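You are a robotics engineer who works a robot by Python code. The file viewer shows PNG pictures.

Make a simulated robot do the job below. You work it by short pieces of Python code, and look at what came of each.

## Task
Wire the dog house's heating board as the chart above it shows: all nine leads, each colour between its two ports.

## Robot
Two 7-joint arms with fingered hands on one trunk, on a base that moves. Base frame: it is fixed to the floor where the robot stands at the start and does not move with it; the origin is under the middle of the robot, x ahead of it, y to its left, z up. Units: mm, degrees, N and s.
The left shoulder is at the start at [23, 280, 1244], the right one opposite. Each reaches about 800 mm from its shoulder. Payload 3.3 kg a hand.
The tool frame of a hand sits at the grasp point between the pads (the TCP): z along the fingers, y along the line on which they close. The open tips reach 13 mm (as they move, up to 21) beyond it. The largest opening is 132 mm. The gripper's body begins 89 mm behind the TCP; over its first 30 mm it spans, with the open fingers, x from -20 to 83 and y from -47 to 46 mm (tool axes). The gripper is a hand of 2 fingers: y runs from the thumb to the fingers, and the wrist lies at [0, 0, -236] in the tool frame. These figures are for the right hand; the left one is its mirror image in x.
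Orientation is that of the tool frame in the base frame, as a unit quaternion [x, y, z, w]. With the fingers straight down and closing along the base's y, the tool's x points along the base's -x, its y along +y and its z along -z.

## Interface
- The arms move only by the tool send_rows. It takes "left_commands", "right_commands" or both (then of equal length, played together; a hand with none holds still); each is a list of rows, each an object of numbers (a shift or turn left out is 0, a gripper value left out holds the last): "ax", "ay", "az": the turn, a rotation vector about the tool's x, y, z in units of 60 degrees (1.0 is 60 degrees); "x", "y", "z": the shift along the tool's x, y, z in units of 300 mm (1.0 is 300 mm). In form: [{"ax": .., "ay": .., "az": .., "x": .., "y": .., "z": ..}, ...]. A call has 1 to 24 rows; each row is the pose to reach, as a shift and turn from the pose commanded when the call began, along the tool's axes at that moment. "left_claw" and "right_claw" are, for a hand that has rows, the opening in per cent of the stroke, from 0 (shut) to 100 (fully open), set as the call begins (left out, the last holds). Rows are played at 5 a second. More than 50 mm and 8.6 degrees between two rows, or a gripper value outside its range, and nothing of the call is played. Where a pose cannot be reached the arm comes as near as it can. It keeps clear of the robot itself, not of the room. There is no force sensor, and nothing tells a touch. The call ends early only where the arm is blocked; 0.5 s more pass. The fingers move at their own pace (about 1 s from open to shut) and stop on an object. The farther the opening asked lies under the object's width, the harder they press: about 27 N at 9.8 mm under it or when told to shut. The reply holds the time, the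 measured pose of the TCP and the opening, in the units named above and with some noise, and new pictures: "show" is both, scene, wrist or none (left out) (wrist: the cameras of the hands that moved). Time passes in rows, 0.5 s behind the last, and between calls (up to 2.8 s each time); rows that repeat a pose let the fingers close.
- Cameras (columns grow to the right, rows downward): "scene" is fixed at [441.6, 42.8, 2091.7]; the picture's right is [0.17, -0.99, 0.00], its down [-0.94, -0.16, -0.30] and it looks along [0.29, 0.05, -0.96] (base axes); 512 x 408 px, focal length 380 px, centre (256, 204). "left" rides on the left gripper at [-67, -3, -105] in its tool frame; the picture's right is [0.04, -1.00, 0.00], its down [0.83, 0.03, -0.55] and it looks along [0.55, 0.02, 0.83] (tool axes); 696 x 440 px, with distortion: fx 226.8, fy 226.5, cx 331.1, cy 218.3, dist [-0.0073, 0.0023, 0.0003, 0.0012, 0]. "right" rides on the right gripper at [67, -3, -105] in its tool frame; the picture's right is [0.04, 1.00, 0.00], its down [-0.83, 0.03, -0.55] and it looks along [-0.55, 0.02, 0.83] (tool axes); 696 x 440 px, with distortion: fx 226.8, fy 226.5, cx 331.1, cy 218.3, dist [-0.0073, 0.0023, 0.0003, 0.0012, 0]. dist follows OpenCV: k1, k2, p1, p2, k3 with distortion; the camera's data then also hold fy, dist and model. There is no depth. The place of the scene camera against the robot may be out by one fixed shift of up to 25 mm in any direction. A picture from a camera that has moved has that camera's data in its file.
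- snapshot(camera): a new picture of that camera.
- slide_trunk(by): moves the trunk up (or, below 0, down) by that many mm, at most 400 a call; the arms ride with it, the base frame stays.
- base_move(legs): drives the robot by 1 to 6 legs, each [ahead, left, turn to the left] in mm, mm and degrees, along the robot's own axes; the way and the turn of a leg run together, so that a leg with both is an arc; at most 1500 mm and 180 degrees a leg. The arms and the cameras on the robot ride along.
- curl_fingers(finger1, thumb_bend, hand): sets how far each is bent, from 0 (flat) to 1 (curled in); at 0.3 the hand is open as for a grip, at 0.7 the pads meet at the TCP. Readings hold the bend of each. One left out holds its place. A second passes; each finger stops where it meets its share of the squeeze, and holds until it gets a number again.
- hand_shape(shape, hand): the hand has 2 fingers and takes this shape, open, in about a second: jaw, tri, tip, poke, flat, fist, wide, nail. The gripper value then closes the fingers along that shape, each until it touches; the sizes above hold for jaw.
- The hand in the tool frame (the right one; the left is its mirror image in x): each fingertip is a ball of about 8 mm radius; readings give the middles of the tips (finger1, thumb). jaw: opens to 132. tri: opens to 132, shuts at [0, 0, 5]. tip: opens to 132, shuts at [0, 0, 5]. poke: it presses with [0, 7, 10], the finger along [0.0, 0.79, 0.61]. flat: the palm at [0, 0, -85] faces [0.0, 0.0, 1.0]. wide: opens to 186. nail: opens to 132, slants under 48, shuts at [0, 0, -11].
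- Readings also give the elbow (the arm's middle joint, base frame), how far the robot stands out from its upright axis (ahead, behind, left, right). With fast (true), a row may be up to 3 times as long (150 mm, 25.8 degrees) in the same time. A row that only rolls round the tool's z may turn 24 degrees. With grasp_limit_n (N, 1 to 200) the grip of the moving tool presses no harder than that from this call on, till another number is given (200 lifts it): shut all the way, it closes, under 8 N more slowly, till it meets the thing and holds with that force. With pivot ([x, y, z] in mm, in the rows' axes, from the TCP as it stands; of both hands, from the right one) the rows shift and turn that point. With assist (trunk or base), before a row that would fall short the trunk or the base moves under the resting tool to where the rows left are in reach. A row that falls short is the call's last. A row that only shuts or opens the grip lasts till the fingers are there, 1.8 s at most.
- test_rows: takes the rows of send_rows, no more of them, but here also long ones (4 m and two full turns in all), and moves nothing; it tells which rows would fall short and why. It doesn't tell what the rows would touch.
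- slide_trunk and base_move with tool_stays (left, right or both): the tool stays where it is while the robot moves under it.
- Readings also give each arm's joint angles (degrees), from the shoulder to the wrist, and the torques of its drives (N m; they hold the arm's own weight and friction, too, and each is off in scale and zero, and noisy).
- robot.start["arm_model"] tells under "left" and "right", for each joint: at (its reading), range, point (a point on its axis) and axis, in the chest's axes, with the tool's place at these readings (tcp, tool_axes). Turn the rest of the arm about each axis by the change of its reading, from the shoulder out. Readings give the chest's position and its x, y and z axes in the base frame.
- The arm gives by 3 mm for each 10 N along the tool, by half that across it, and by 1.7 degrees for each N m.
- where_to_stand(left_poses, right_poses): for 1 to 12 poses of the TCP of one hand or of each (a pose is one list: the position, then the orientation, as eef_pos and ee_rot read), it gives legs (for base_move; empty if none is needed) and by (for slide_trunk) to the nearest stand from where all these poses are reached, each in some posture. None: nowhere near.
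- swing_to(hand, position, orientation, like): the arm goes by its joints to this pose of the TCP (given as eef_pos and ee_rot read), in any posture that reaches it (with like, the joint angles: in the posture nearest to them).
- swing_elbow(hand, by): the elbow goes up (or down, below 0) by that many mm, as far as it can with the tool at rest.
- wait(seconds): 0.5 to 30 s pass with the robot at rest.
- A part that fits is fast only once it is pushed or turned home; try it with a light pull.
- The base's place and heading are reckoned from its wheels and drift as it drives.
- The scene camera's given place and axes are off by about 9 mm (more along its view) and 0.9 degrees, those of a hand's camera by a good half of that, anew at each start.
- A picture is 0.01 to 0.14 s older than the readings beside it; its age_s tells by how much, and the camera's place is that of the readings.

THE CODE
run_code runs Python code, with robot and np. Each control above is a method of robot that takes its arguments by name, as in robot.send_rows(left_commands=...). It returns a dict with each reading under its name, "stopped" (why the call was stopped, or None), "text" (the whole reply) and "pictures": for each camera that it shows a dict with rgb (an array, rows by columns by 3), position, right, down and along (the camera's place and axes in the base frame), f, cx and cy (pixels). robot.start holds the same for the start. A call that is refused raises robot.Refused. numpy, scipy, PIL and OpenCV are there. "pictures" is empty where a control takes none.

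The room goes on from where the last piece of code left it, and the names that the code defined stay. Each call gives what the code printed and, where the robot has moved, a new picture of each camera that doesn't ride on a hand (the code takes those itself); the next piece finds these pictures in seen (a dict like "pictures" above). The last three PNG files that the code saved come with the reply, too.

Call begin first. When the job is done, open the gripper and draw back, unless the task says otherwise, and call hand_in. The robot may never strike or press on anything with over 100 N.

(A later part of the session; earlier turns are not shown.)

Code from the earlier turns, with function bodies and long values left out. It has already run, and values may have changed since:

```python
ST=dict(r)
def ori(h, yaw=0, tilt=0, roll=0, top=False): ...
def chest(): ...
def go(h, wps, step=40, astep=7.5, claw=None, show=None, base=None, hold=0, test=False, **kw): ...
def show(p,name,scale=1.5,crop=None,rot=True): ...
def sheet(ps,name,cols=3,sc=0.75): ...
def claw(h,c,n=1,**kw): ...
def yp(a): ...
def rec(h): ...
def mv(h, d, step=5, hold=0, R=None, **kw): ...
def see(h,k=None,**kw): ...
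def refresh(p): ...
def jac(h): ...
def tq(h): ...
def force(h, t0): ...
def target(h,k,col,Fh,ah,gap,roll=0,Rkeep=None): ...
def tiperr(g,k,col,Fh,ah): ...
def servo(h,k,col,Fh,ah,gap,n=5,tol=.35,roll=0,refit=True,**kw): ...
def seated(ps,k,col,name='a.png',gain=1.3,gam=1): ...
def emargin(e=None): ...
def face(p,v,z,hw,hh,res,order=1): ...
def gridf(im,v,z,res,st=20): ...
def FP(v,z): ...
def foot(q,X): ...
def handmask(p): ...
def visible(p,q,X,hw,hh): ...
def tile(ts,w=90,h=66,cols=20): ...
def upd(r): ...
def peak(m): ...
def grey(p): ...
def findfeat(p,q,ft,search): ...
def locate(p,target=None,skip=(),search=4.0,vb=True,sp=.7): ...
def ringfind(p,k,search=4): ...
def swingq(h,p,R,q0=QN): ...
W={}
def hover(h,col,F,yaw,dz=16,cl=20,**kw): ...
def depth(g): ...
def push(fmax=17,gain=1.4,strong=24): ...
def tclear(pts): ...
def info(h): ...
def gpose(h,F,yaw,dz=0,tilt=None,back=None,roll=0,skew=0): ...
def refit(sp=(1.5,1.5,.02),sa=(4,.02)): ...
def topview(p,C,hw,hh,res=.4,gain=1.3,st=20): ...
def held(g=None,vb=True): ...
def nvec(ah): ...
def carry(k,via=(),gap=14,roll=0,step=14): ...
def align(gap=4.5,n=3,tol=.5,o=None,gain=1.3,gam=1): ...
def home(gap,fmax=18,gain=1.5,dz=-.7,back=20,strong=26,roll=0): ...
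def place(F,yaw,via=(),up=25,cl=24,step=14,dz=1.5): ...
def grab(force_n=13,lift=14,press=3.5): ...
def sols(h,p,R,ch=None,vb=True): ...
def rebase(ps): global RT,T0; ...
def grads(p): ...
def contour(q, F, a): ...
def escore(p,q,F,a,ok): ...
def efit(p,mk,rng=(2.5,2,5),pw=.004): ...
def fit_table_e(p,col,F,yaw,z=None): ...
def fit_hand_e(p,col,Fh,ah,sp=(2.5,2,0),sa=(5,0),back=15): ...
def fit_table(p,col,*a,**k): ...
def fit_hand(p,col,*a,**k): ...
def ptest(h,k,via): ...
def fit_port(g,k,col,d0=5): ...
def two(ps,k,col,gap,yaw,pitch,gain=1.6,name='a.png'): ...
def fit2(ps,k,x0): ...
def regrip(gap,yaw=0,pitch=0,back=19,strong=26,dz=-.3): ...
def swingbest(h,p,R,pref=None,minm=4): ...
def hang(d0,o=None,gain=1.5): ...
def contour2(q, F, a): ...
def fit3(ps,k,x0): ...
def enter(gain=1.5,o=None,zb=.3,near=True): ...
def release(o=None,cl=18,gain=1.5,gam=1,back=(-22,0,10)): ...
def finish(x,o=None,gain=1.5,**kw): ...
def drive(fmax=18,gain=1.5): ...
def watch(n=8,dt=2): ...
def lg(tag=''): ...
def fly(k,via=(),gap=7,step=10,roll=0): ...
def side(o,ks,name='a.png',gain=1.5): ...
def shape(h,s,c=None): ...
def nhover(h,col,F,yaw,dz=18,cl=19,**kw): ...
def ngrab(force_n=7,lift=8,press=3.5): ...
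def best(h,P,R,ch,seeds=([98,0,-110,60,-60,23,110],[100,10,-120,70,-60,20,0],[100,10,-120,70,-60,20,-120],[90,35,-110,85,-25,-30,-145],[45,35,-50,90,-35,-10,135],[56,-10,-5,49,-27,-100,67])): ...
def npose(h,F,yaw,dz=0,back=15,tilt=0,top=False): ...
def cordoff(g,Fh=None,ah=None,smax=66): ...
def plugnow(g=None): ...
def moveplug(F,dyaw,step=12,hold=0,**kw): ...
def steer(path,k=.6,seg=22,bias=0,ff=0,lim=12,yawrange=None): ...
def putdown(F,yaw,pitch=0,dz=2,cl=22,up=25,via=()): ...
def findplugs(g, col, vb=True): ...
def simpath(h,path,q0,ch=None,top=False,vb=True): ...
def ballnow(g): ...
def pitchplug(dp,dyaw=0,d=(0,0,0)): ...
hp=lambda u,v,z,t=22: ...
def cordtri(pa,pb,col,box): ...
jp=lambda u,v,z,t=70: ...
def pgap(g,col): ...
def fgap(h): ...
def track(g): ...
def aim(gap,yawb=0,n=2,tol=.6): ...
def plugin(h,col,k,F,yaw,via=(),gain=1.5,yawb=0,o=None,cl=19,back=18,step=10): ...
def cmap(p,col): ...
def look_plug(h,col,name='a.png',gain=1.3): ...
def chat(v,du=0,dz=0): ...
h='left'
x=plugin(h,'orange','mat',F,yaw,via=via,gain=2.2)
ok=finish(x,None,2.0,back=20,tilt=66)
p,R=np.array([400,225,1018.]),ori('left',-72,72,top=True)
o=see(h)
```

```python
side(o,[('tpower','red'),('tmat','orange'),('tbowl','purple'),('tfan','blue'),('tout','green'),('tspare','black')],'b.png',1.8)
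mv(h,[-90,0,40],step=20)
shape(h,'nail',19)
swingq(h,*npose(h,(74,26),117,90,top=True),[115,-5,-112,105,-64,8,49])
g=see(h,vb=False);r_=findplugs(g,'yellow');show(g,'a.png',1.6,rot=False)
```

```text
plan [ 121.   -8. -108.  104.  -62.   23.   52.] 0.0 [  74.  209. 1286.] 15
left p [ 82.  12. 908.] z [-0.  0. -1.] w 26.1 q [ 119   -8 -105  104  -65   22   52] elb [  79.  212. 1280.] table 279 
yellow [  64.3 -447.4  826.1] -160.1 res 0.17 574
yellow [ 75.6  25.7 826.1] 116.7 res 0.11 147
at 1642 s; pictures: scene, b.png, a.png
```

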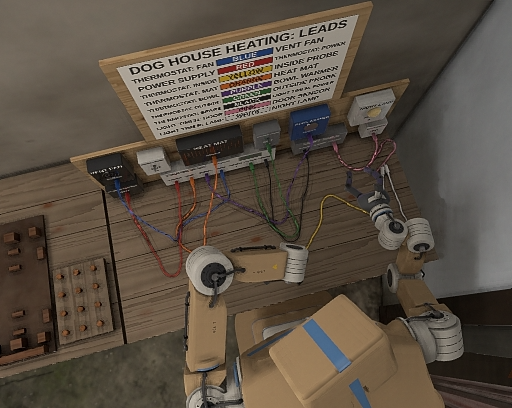

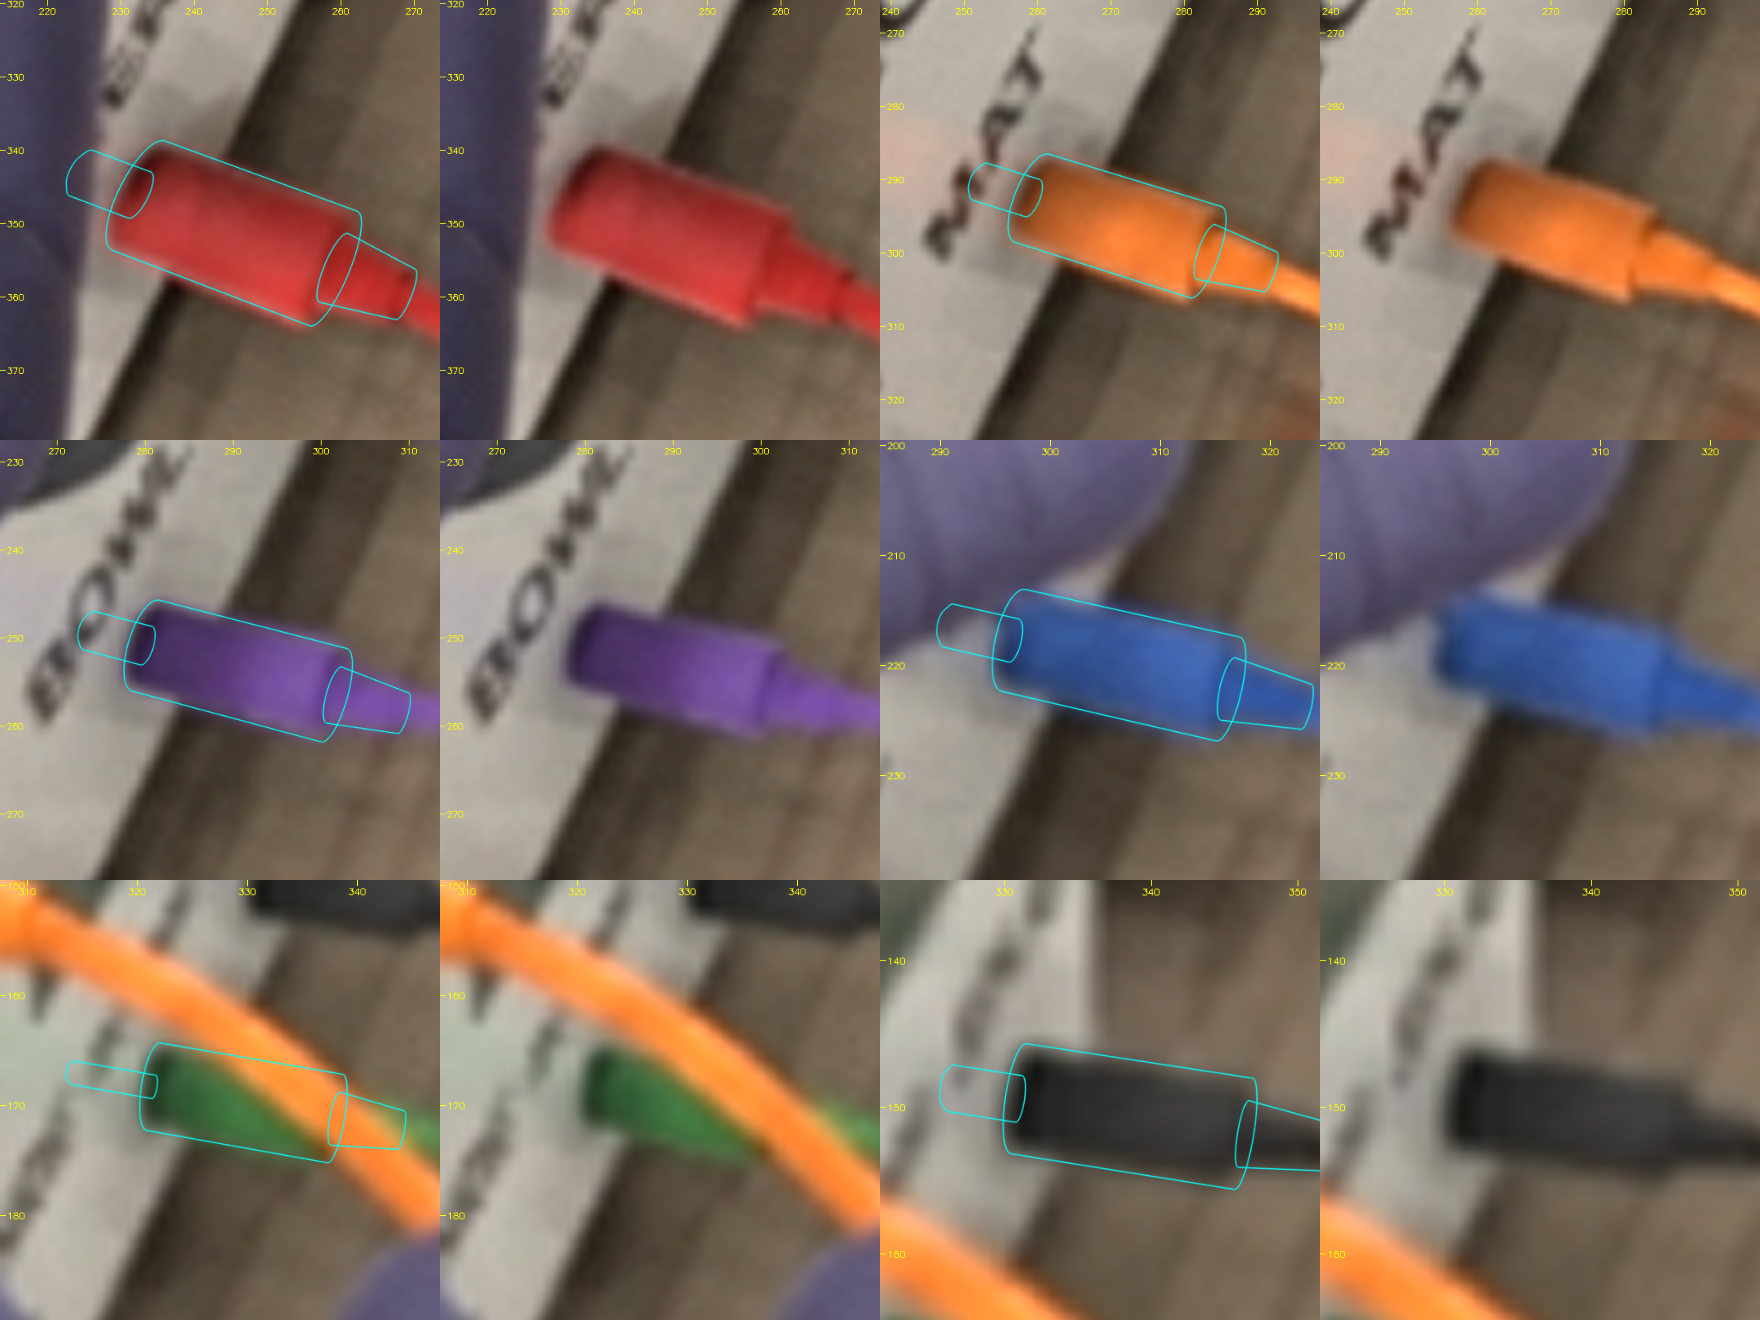

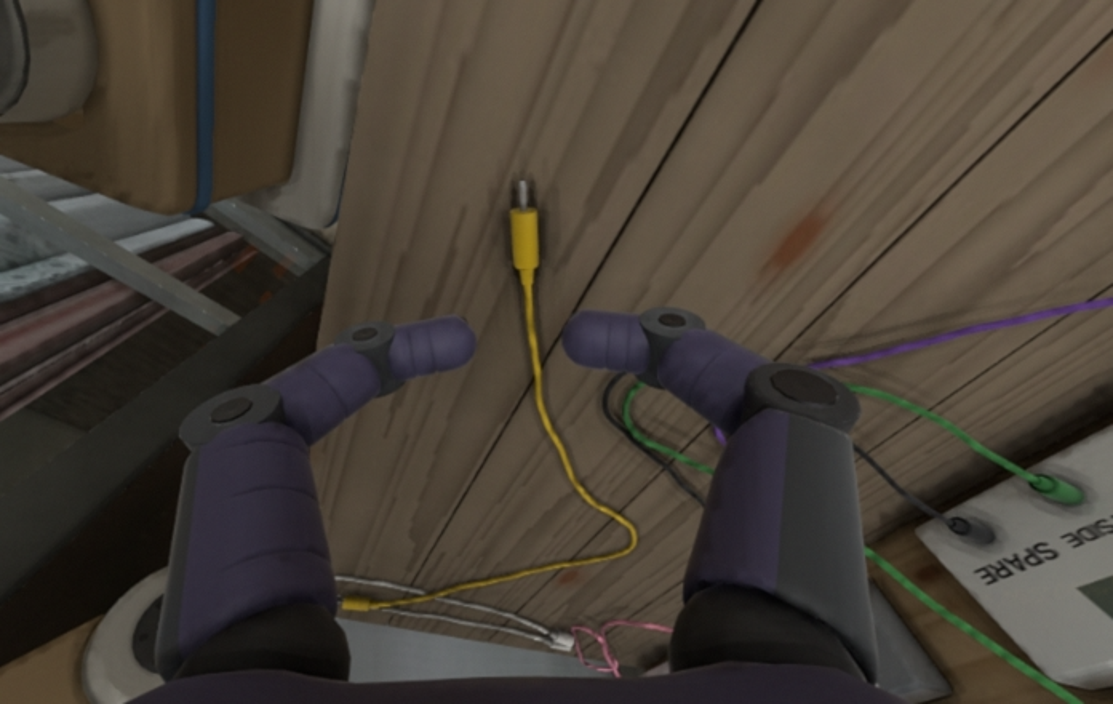

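```python
F,yaw=r_[1]
g=nhover(h,'yellow',F,yaw,top=True)
ngrab(7,12,press=4.5)
steer([(65,120,14),(62,230,14)],ff=-2,lim=8,seg=25)
show(W['g'],'b.png',1.6,rot=False)
```

```text
left p [ 80.  14. 838.] z [-0.  0. -1.] w 26.1 q [ 110  -11 -113  102  -61   12   51] elb [  92.  200. 1233.] table 208 
plug [ 75.55  25.53 826.1 ] 117.0 res 0.14 n 0
touch 5 [ 1.83 -1.97 -9.1 ] ball height 8.1 n 0
held [-17.57  -1.02 -10.83] [-1.   -0.   -0.01] w 10.9 ball 6.96 res 0.16 [-0.7   0.1  -4.32]
  held t=1650 w=9.4 [ 0.52 -0.01  0.5 ] [[-0.2, 11.6, -11.1], [-0.3, -13.6, -12.1]]
[ 73.  48. 838.] yaw 116 cord -2 w 9.4 [-0.   0.  -0.1]
[ 69.  75. 841.] yaw 115 cord -1 w 9.4 [ 0.1 -0.   0.1]
[ 70.  96. 839.] yaw 114 cord -0 w 9.4 [-0.1  0.  -0. ]
[ 62. 121. 840.] yaw 113 cord -0 w 9.4 [-0.   0.   0.2]
[ 67. 142. 841.] yaw 111 cord 0 w 9.4 [ 0.   0.  -0.2]
[ 64. 163. 838.] yaw 108 cord 1 w 9.4 [-0.1  0.1  0. ]
[ 62. 188. 839.] yaw 106 cord 0 w 9.4 [0. 0. 0.]
[ 62. 209. 842.] yaw 104 cord 0 w 9.4 [0.1 0.  0. ]
[ 62. 230. 839.] yaw 101 cord 2 w 9.3 [-0.   0.1 -0.4]
left p [ 65. 212. 828.] z [-0. -0. -1.] w 9.3 q [ 115   25 -126  135  -58   -2   26] elb [  85.  381. 1244.] table 199
at 1658 s; pictures: scene, a.png, b.png
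```

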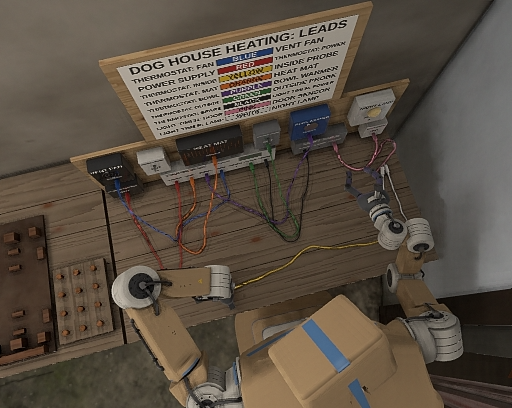

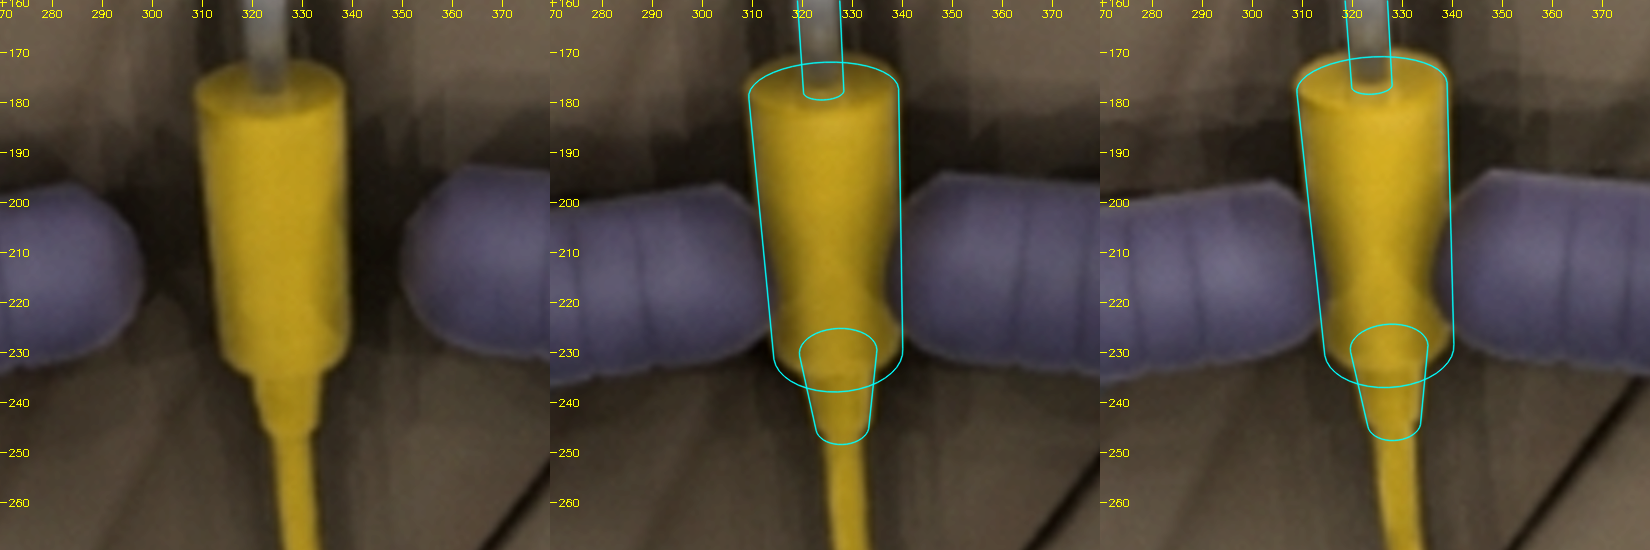

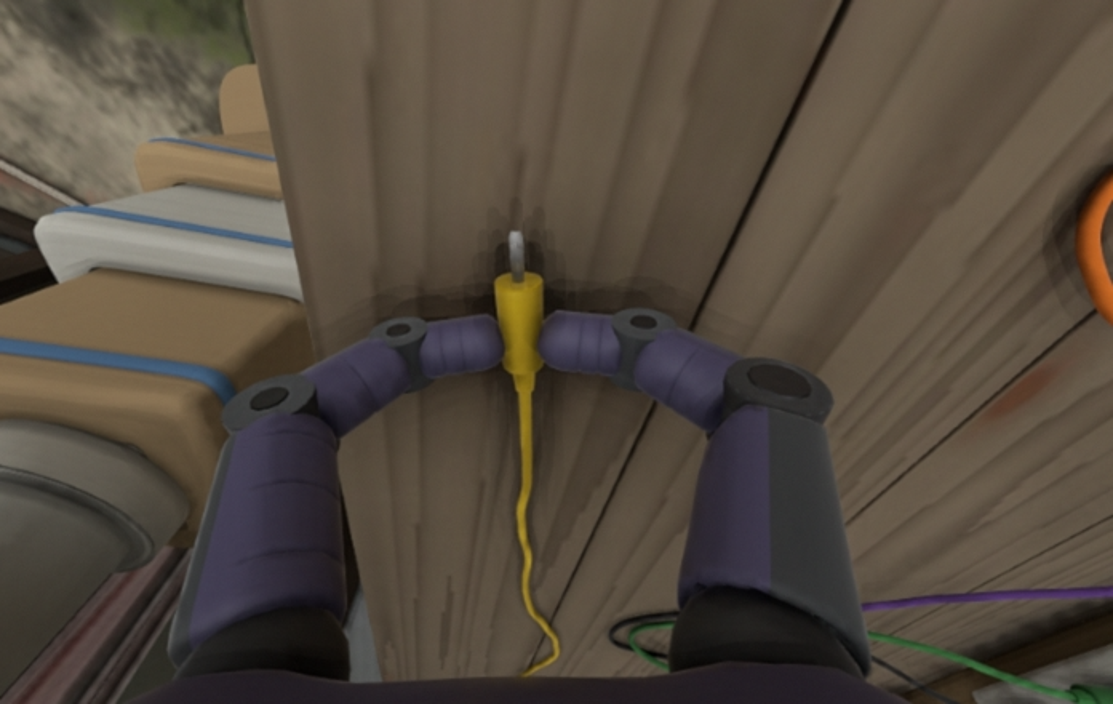

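```python
steer([(65,330,14),(70,450,14)],ff=-1,lim=6,seg=25)
show(W['g'],'b.png',1.6,rot=False)
```

```text
[ 63. 249. 840.] yaw 99 cord 3 w 8.8 [ 0.1  0.1 -0.2]
[ 63. 271. 839.] yaw 96 cord 4 w 8.8 [ 0.  0. -0.]
[ 65. 289. 841.] yaw 93 cord 2 w 8.8 [-0.  -0.  -0.1]
[ 62. 309. 840.] yaw 91 cord 1 w 9.3 [-0.1  0.2  0.1]
[ 68. 330. 840.] yaw 89 cord 0 w 9.2 [-0.1 -0.  -0. ]
[ 64. 353. 842.] yaw 88 cord -1 w 9.2 [-0.  0. -0.]
[ 67. 380. 838.] yaw 88 cord -2 w 9.2 [-0.1 -0.   0.2]
[ 69. 402. 841.] yaw 88 cord -2 w 9.2 [ 0.1 -0.1  0. ]
[ 69. 426. 839.] yaw 88 cord -1 w 9.2 [-0.1  0.1 -0.1]
[ 70. 450. 839.] yaw 87 cord -1 w 9.2 [0.  0.  0.1]
left p [ 69. 432. 829.] z [ 0.   -0.01 -1.  ] w 9.2 q [ 122   76 -130  126  -77   -1  -44] elb [ -83.  562. 1183.] table 199
at 1668 s; pictures: scene, b.png
```

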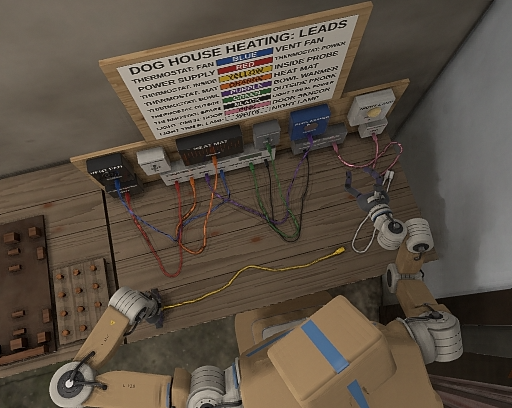

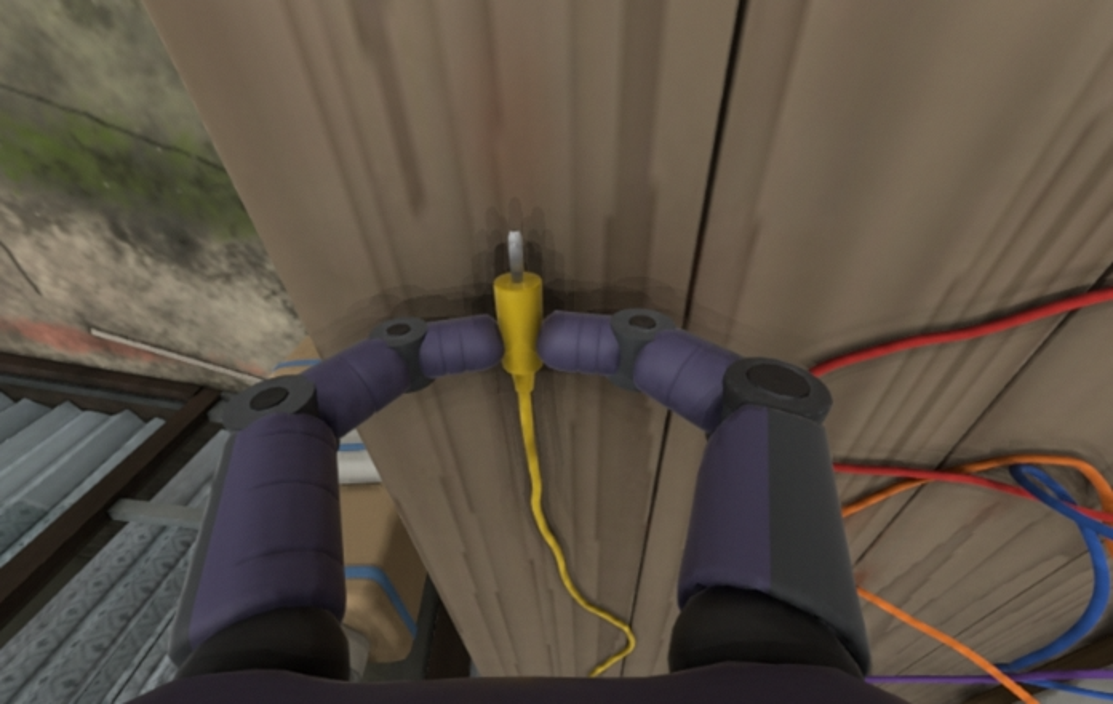

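```python
steer([(120,425,35),(190,360,40),(245,300,35),(280,270,25)],ff=-7,lim=12,seg=22)
show(W['g'],'b.png',1.6,rot=False)
```

```text
[ 87. 440. 847.] yaw 81 cord -1 w 9.2 [ 0.   0.  -0.3]
[105. 434. 853.] yaw 74 cord -1 w 9.2 [-0.   0.  -0.1]
[117. 425. 862.] yaw 68 cord -1 w 9.2 [ 0.  -0.  -0.1]
[135. 412. 861.] yaw 62 cord -0 w 9.1 [ 0.  -0.1  0.3]
[148. 400. 863.] yaw 55 cord 0 w 8.5 [ 0.1 -0.4  0.3]
[164. 385. 863.] yaw 48 cord -0 w 8.5 [-0.1 -0.  -0. ]
[175. 373. 866.] yaw 41 cord -0 w 8.5 [-0.  -0.  -0.1]
[190. 361. 867.] yaw 34 cord -1 w 8.5 [-0.   0.1 -0.1]
[204. 344. 865.] yaw 28 cord 0 w 8.5 [-0.2 -0.   0.4]
[217. 330. 864.] yaw 21 cord 0 w 8.5 [ 0.   0.  -0.1]
[231. 315. 864.] yaw 13 cord -1 w 8.5 [-0.  -0.  -0.1]
[245. 301. 861.] yaw 6 cord -2 w 8.5 [-0.  -0.1 -0.4]
[257. 291. 858.] yaw 1 cord -2 w 8.5 [0.  0.2 0.9]
[267. 280. 853.] yaw -4 cord -3 w 8.6 [-0.2 -0.  -0.3]
[281. 269. 851.] yaw -10 cord -4 w 8.5 [-0.3  0.  -0. ]
left p [264. 272. 842.] z [-0.  0. -1.] w 8.5 q [ 110   24 -127   79  -63   21 -133] elb [  94.  377. 1219.] table 213
at 1682 s; pictures: scene, b.png
```

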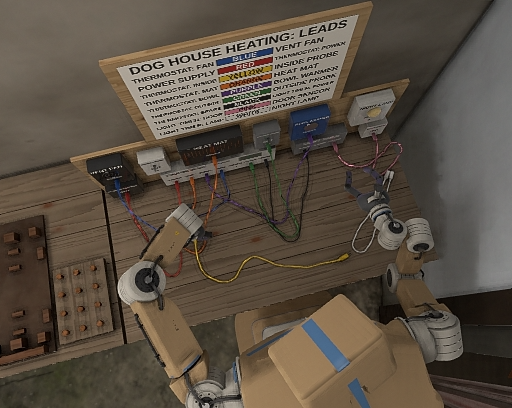

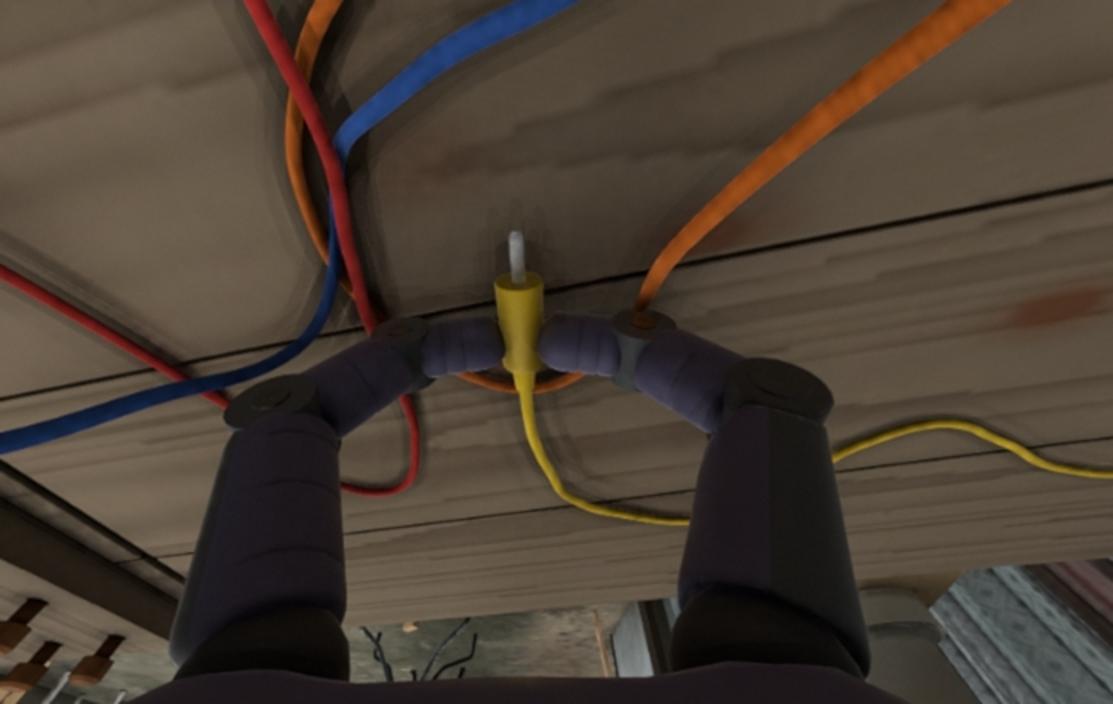

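```python
putdown((303,268),-2,dz=2,up=35,cl=19,via=[(296,268,14,-4,0)])
g=see(h,vb=False);r_=findplugs(g,'yellow');show(g,'a.png',1.6,rot=False)
```

```text
left p [287. 270. 819.] z [-0.01  0.   -1.  ] w 8.5 q [ 104   19 -128   67  -62   24 -131] elb [ 106.  353. 1196.] table 191 
  held t=1683 w=8.5 [-0.28  0.    0.03] [[0.4, 11.1, -11.1], [-0.3, -13.6, -12.1]]
yellow [295.6 273.  826.1] -4.1 res 0.20 89
at 1686 s; pictures: scene, a.png
```

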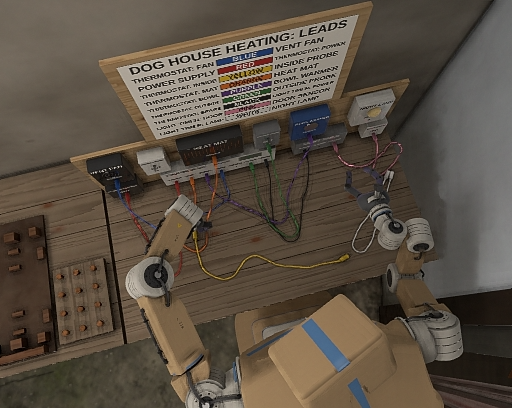

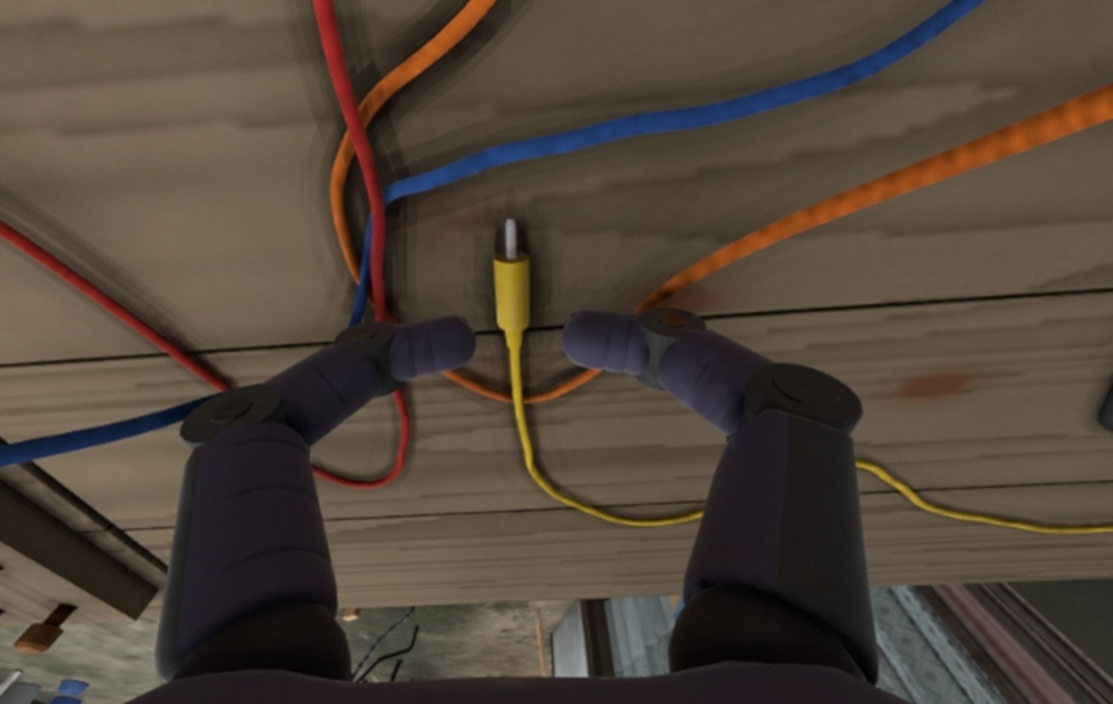

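```python
mv(h,[-30,0,110],step=25);shape(h,'jaw',30)
swingq(h,(300,200,1040),ori(h,0,55,top=True),[125,24,-108,127,-82,-33,-76])
r=upd(robot.base_move(legs=[[0,156,0]]));print(r['stopped'],chest()[0])
ps=[rec('left'),rec('right')];rebase(ps);info('left');info('right');print(chest()[0])
for h_ in('left','right'):see(h_)
sheet(ps,'a.png',2,1.2)
```

```text
plan [ 133.   24. -120.  127.  -69.  -32.  -78.] 0.0 [  45.  371. 1324.] 15
left p [ 301.  201. 1041.] z [ 0.82  0.   -0.57] w 38.2 q [ 133   24 -119  127  -71  -31  -77] elb [  46.  372. 1325.] table 310 
None [-197.03  164.01 1154.  ]
left loc [ 0.92 -1.72 -0.01] [-0.02 -0.01  0.02] n 7 rms 0.06 []
right loc [-0.2  -0.82 -1.24] [ 0.08 -0.02 -0.05] n 9 rms 0.13 []
rebase 0.05085575234998763 [-0.31 -1.03  0.  ]
left p [ 303.  358. 1039.] z [ 0.82  0.   -0.57] w 38.2 q [ 133   24 -119  127  -71  -31  -77] elb [  47.  528. 1326.] table 310 
right p [ 304. -127. 1005.] z [ 0.94 -0.   -0.34] w 39.0 q [ 29  10  10 132 -85 -74 174] elb [ -39. -179.  915.] table 36 wall 320
[-197.49  162.81 1154.  ]
left loc [ 1.31 -0.78 -0.08] [0.02 0.03 0.08] n 7 rms 0.07 []
right loc [ 0.12 -0.16 -0.99] [ 0.02 -0.01 -0.03] n 9 rms 0.14 []
at 1695 s; pictures: scene, a.png
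```

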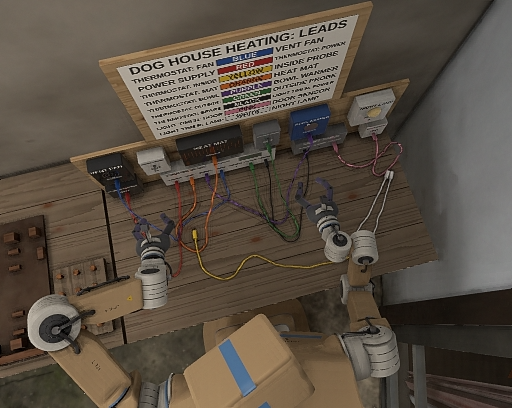

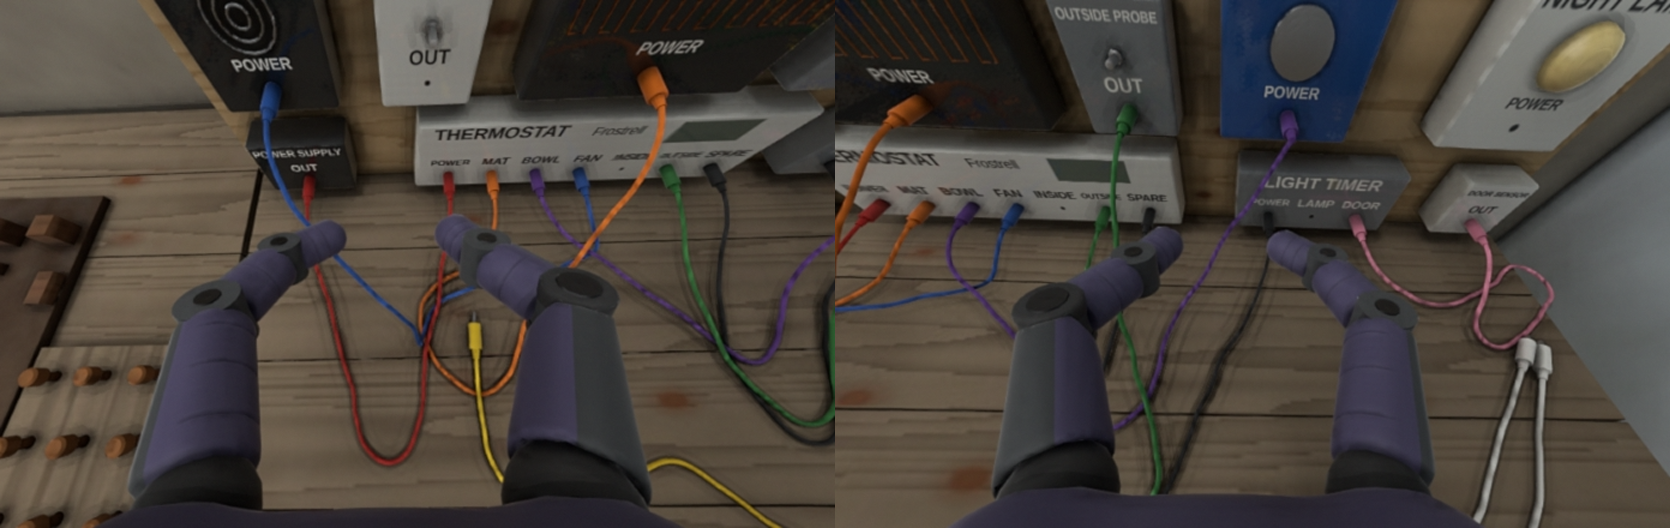

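```python
h='right';shape(h,'nail',19)
swingq(h,*npose(h,(90,-220),-75,90),[125,55,-128,115,-72,10,117])
g=see(h,vb=False);r_=findplugs(g,'yellow');show(g,'a.png',1.8,rot=False)
simpath(h,[(90,-220,0,-75),(120,-150,25,-55),(150,-60,35,-35),(200,30,30,-15),(260,70,15,0),(290,75,5,0)],ST['right_joint angles'])
```

```text
plan [ 133.   56. -128.  128.  -74.   15.  140.] 0.1 [ -47. -355. 1258.] 10
right p [  86. -205.  908.] z [-0.  0. -1.] w 24.5 q [ 133   57 -128  129  -75   14  140] elb [ -50. -352. 1258.] table 278 wall 142
yellow [  77.3 -214.8  826.1] -76.3 res 0.12 143
(90, -220, 0, -75) [ 112.   56. -126.  124.  -68.   -2.  137.] err 0.0 margin 16 elb [ -21. -357. 1201.] wall 150
(120, -150, 25, -55) [ 113.   42. -122.  122.  -67.    4.  130.] err 0.0 margin 17 elb [  28. -305. 1224.] wall 220
(150, -60, 35, -35) [ 112.   24. -118.  114.  -65.    9.  120.] err 0.0 margin 19 elb [  71. -226. 1238.] wall 316
(200, 30, 30, -15) [ 110.    5. -119.   91.  -62.   17.   99.] err 0.1 margin 22 elb [  92. -133. 1232.] wall 418
(260, 70, 15, 0) [ 105.   -9. -126.   62.  -61.   29.   72.] err 0.2 margin 14 elb [  93.  -64. 1203.] wall 487
(290, 75, 5, 0) [ 100.  -17. -135.   43.  -60.   39.   65.] err 0.3 margin 6 elb [  86.  -27. 1174.] wall 521
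at 1703 s; pictures: scene, a.png
```

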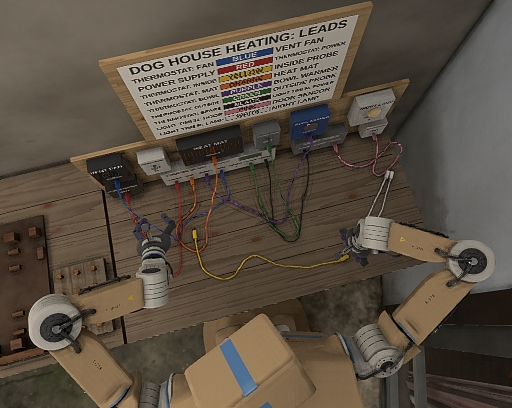

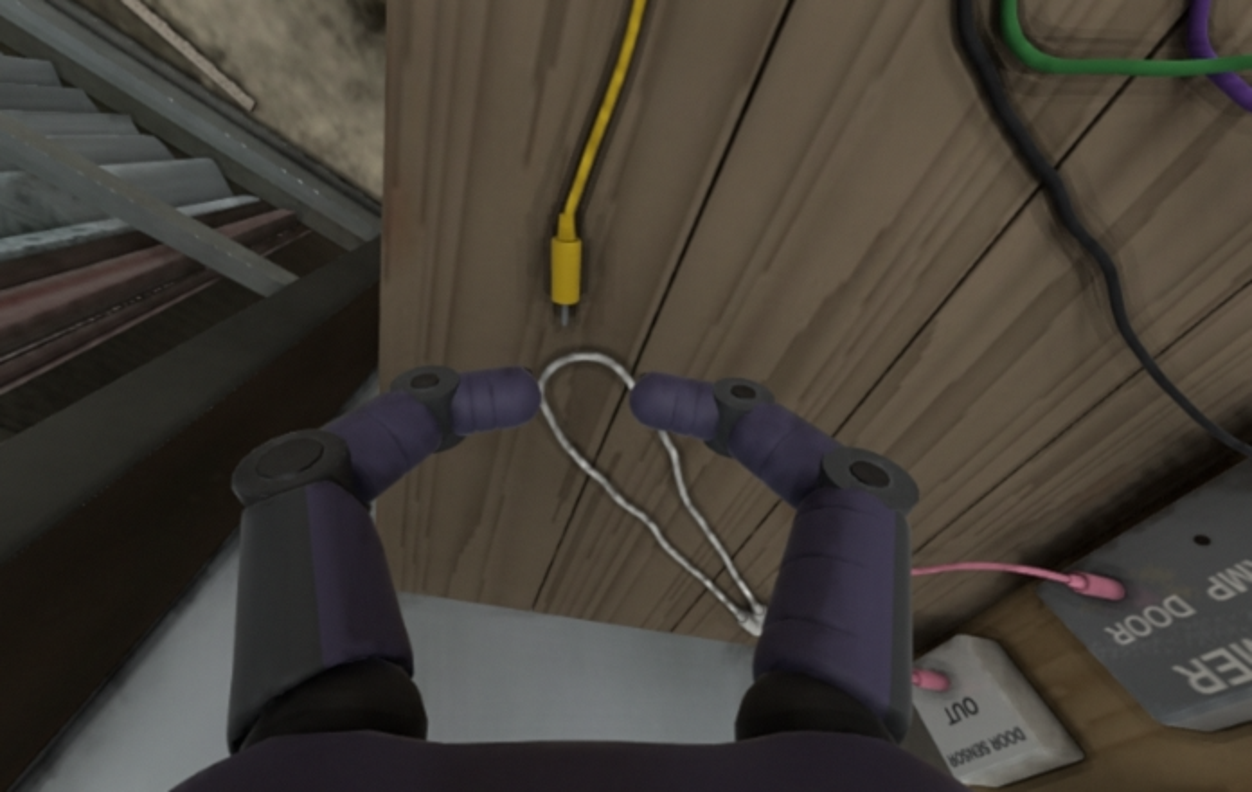

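```python
F,yaw=r_[0]
g=nhover(h,'yellow',F,yaw)
ngrab(7,12,press=4.5)
steer([(125,-190,25),(160,-125,40),(175,-50,42)],ff=8,lim=12,seg=22)
show(W['g'],'b.png',1.6,rot=False)
```

```text
right p [  74. -199.  835.] z [-0. -0. -1.] w 24.5 q [ 118   57 -128  130  -69    0  143] elb [ -30. -355. 1214.] table 206 wall 148
plug [  77.79 -214.37  826.1 ] -75.7 res 0.12 n 0
touch 5 [-0.61 -0.59 -4.51] ball height 8.4 n 0
held [-15.26  -0.99  -9.09] [-1.    0.01 -0.  ] w 9.3 ball 8.68 res 0.13 [-0.05  0.02 -1.46]
  held t=1711 w=8.9 [-0.72  0.09  0.18] [[-0.3, 11.0, -11.1], [0.1, -15.0, -12.0]]
[  93. -207.  843.] yaw -77 cord -0 w 8.9 [ 0.2 -0.  -0. ]
[ 111. -198.  847.] yaw -69 cord -1 w 8.9 [0.  0.2 0.7]
[ 124. -192.  851.] yaw -61 cord 0 w 8.9 [ 0.  -0.1 -0.5]
[ 134. -175.  856.] yaw -53 cord -2 w 8.9 [ 0.1 -0.   0.1]
[ 142. -157.  858.] yaw -44 cord -2 w 8.9 [0.1 0.  0.3]
[ 151. -140.  860.] yaw -35 cord -1 w 8.9 [ 0.   0.1 -0.1]
[ 161. -125.  867.] yaw -26 cord -0 w 8.9 [-0.1 -0.1 -0.1]
[ 164. -108.  866.] yaw -18 cord 0 w 8.9 [ 0.2 -0.1  0. ]
[167. -86. 868.] yaw -10 cord 1 w 8.9 [0.2 0.1 0.4]
[172. -69. 868.] yaw -3 cord -0 w 8.9 [-0.2 -0.2 -1. ]
[176. -51. 867.] yaw 5 cord 1 w 8.9 [-0.1 -0.   0.2]
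right p [161. -51. 858.] z [-0.  0. -1.] w 8.9 q [ 115   23 -120  109  -64   13   77] elb [  72. -217. 1242.] table 229 wall 325
at 1721 s; pictures: scene, a.png, b.png
```

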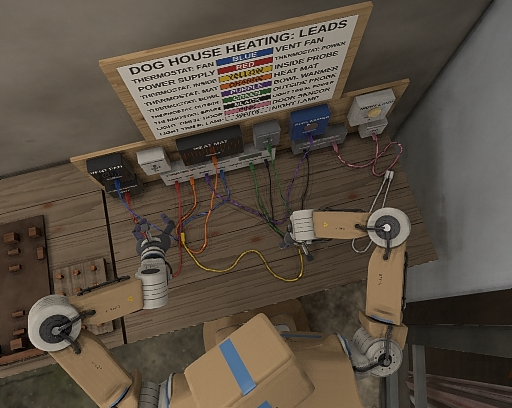

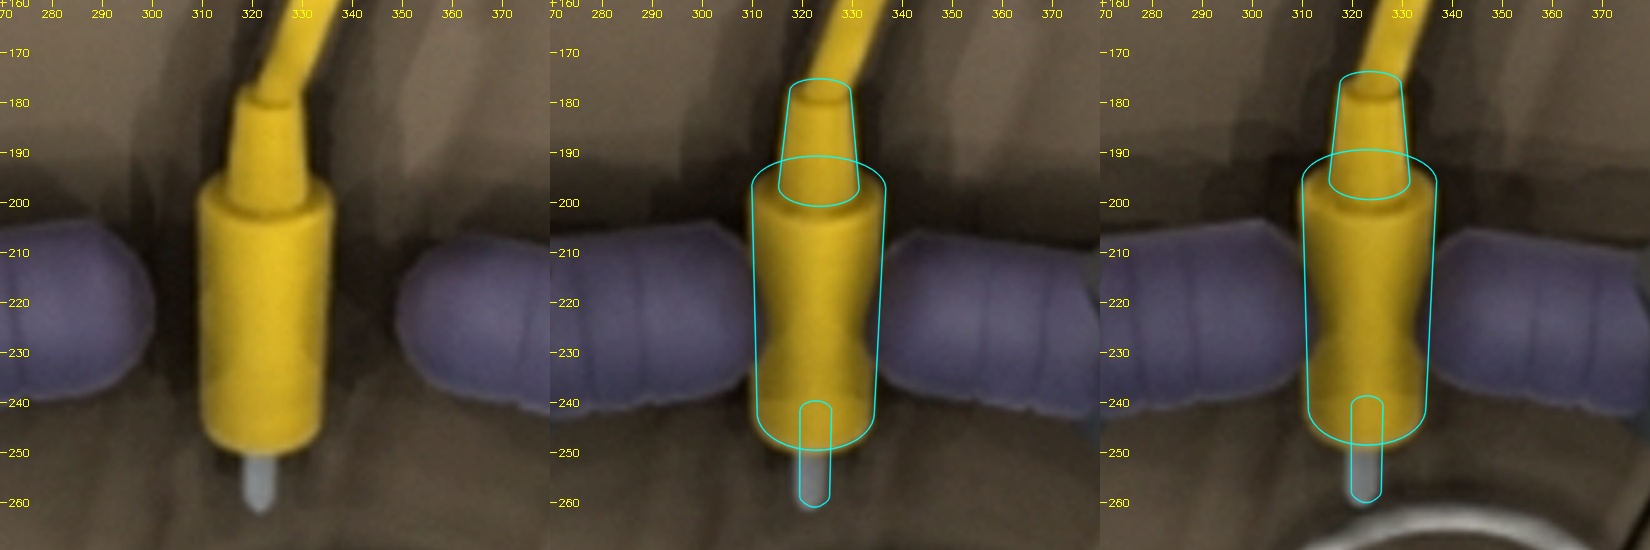

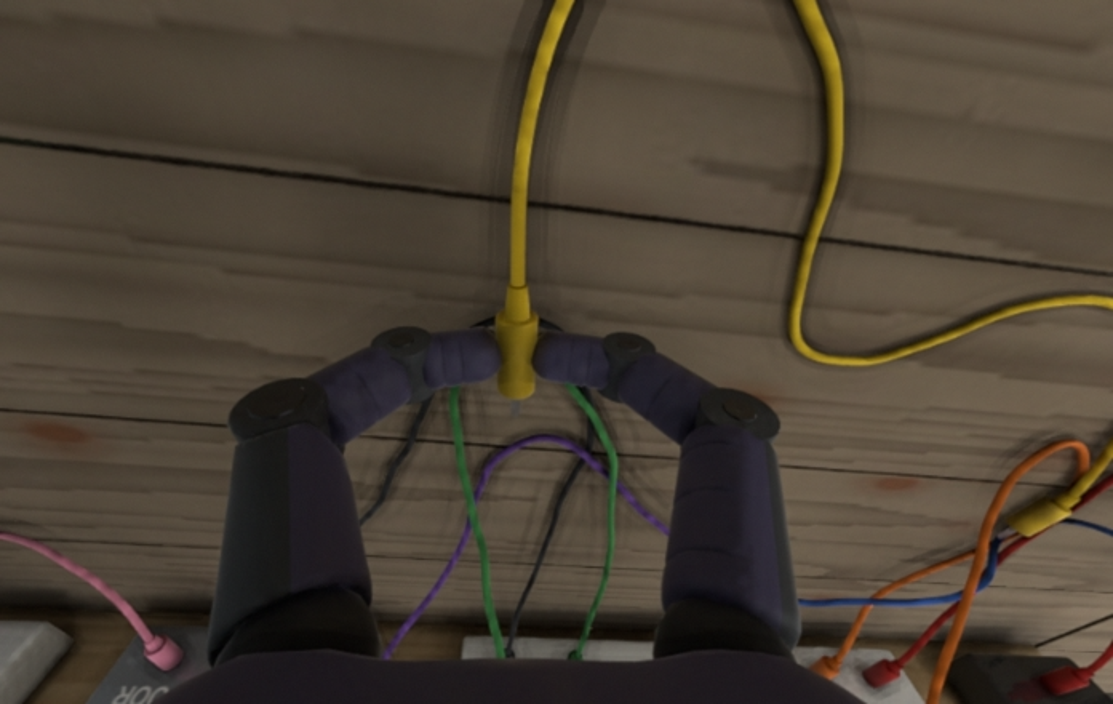

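```python
WR=dict(W)
shape('left','nail',15)
swingq('left',(290,310,950),ori('left',0,10,top=True),[119,30,-118,100,-68,10,-110])
g=see('left',vb=False);r_=findplugs(g,'yellow');show(g,'a.png',2,rot=False)
```

```text
plan [ 122.    9. -121.   80.  -66.   24. -108.] 0.0 [  89.  454. 1284.] 18
left p [290. 312. 949.] z [ 0.17 -0.   -0.98] w 19.6 q [ 121   10 -119   80  -68   22 -108] elb [  90.  457. 1282.] table 317 
yellow [ 79.5 -98.8 826.1] -50.2 res 0.48 30
yellow [ 127.9 -149.3  826.1] -108.0 res 0.28 127
yellow [297.9 314.  826.1] -7.2 res 0.18 144
at 1728 s; pictures: scene, a.png
```

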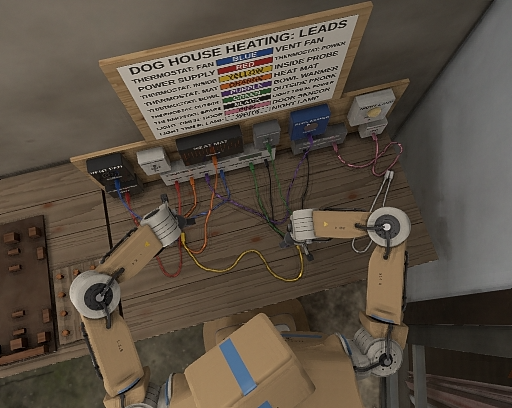

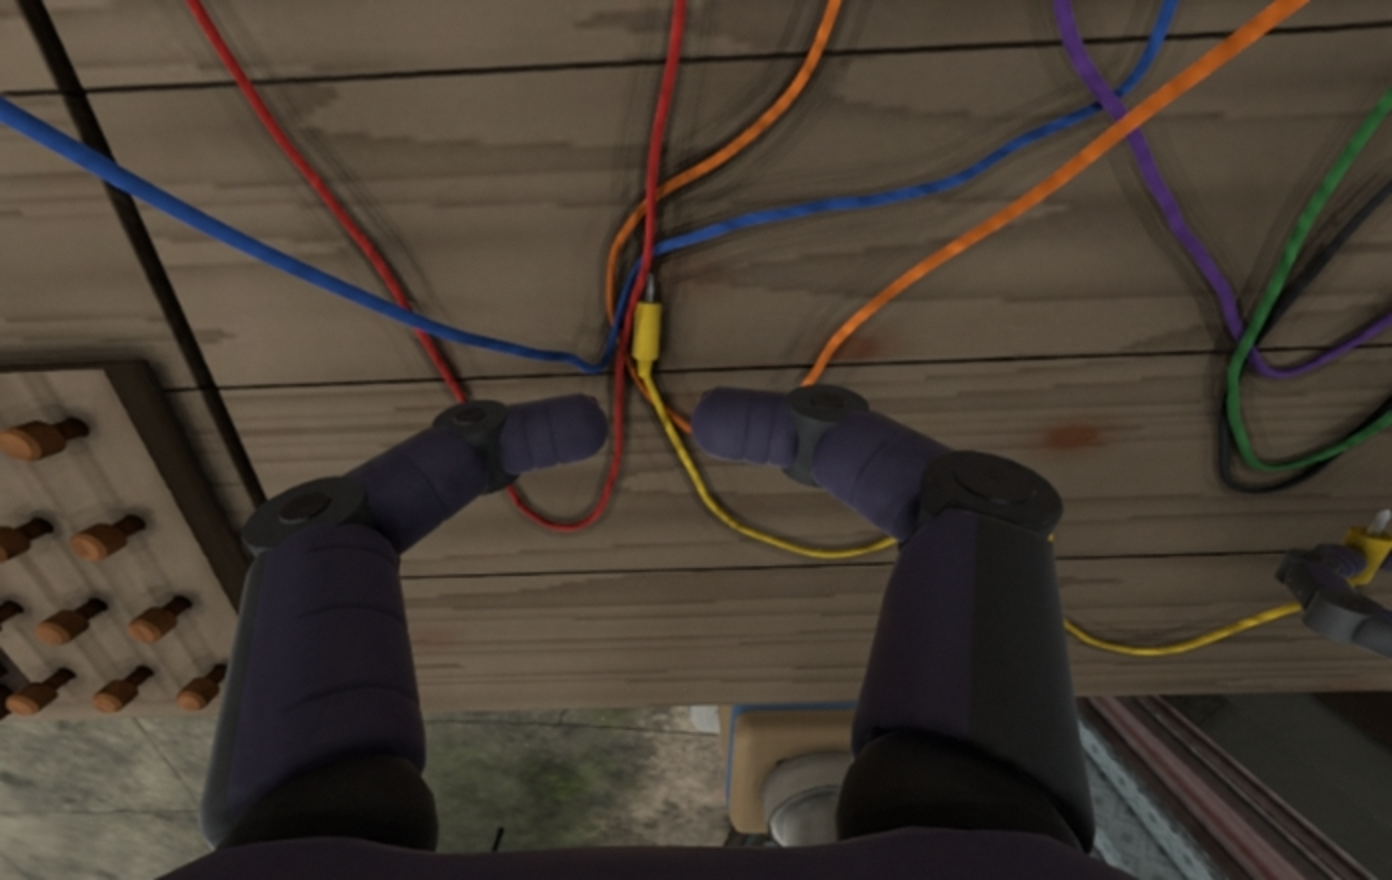

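```python
W.clear();W.update(WR);h='right'
for wp in [(160,-110,40),(135,-170,30)]:
    steer([wp],ff=-8,lim=12,seg=22)
    g=see('left',vb=False);print(fit_table(g,'yellow',r_[-1][0],r_[-1][1]));findplugs(g,'yellow')
show(g,'a.png',2,rot=False)
```

```text
[171. -72. 867.] yaw -3 cord 3 w 8.9 [-0.   0.  -0.1]
[164. -90. 867.] yaw -13 cord 4 w 8.9 [0.1 0.1 0.4]
[ 158. -110.  866.] yaw -23 cord 5 w 8.9 [-0.1 -0.   0. ]
right p [ 145. -101.  857.] z [ 0.    0.01 -1.  ] w 8.9 q [ 115   34 -121  115  -66   10  101] elb [  48. -267. 1239.] table 227 wall 266
(array([297.46, 314.1 , 826.1 ]), np.float64(-7.640896777348488), 0.20036310280147065)
yellow [297.5 314.1 826.1] -7.6 res 0.20 157
[ 152. -131.  864.] yaw -34 cord 5 w 8.9 [ 0.1 -0.  -0.2]
[ 143. -149.  861.] yaw -45 cord 2 w 8.9 [-0.   0.   0.2]
[ 134. -170.  856.] yaw -54 cord 2 w 8.9 [-0.1 -0.   0. ]
right p [ 126. -156.  847.] z [ 0.  0. -1.] w 8.9 q [ 115   45 -122  119  -68    6  125] elb [  17. -312. 1225.] table 218 wall 209
(array([297.1 , 312.84, 826.1 ]), np.float64(-8.440245867798117), 0.19163199609587486)
yellow [297.1 312.8 826.1] -8.4 res 0.19 149
at 1733 s; pictures: scene, a.png
```

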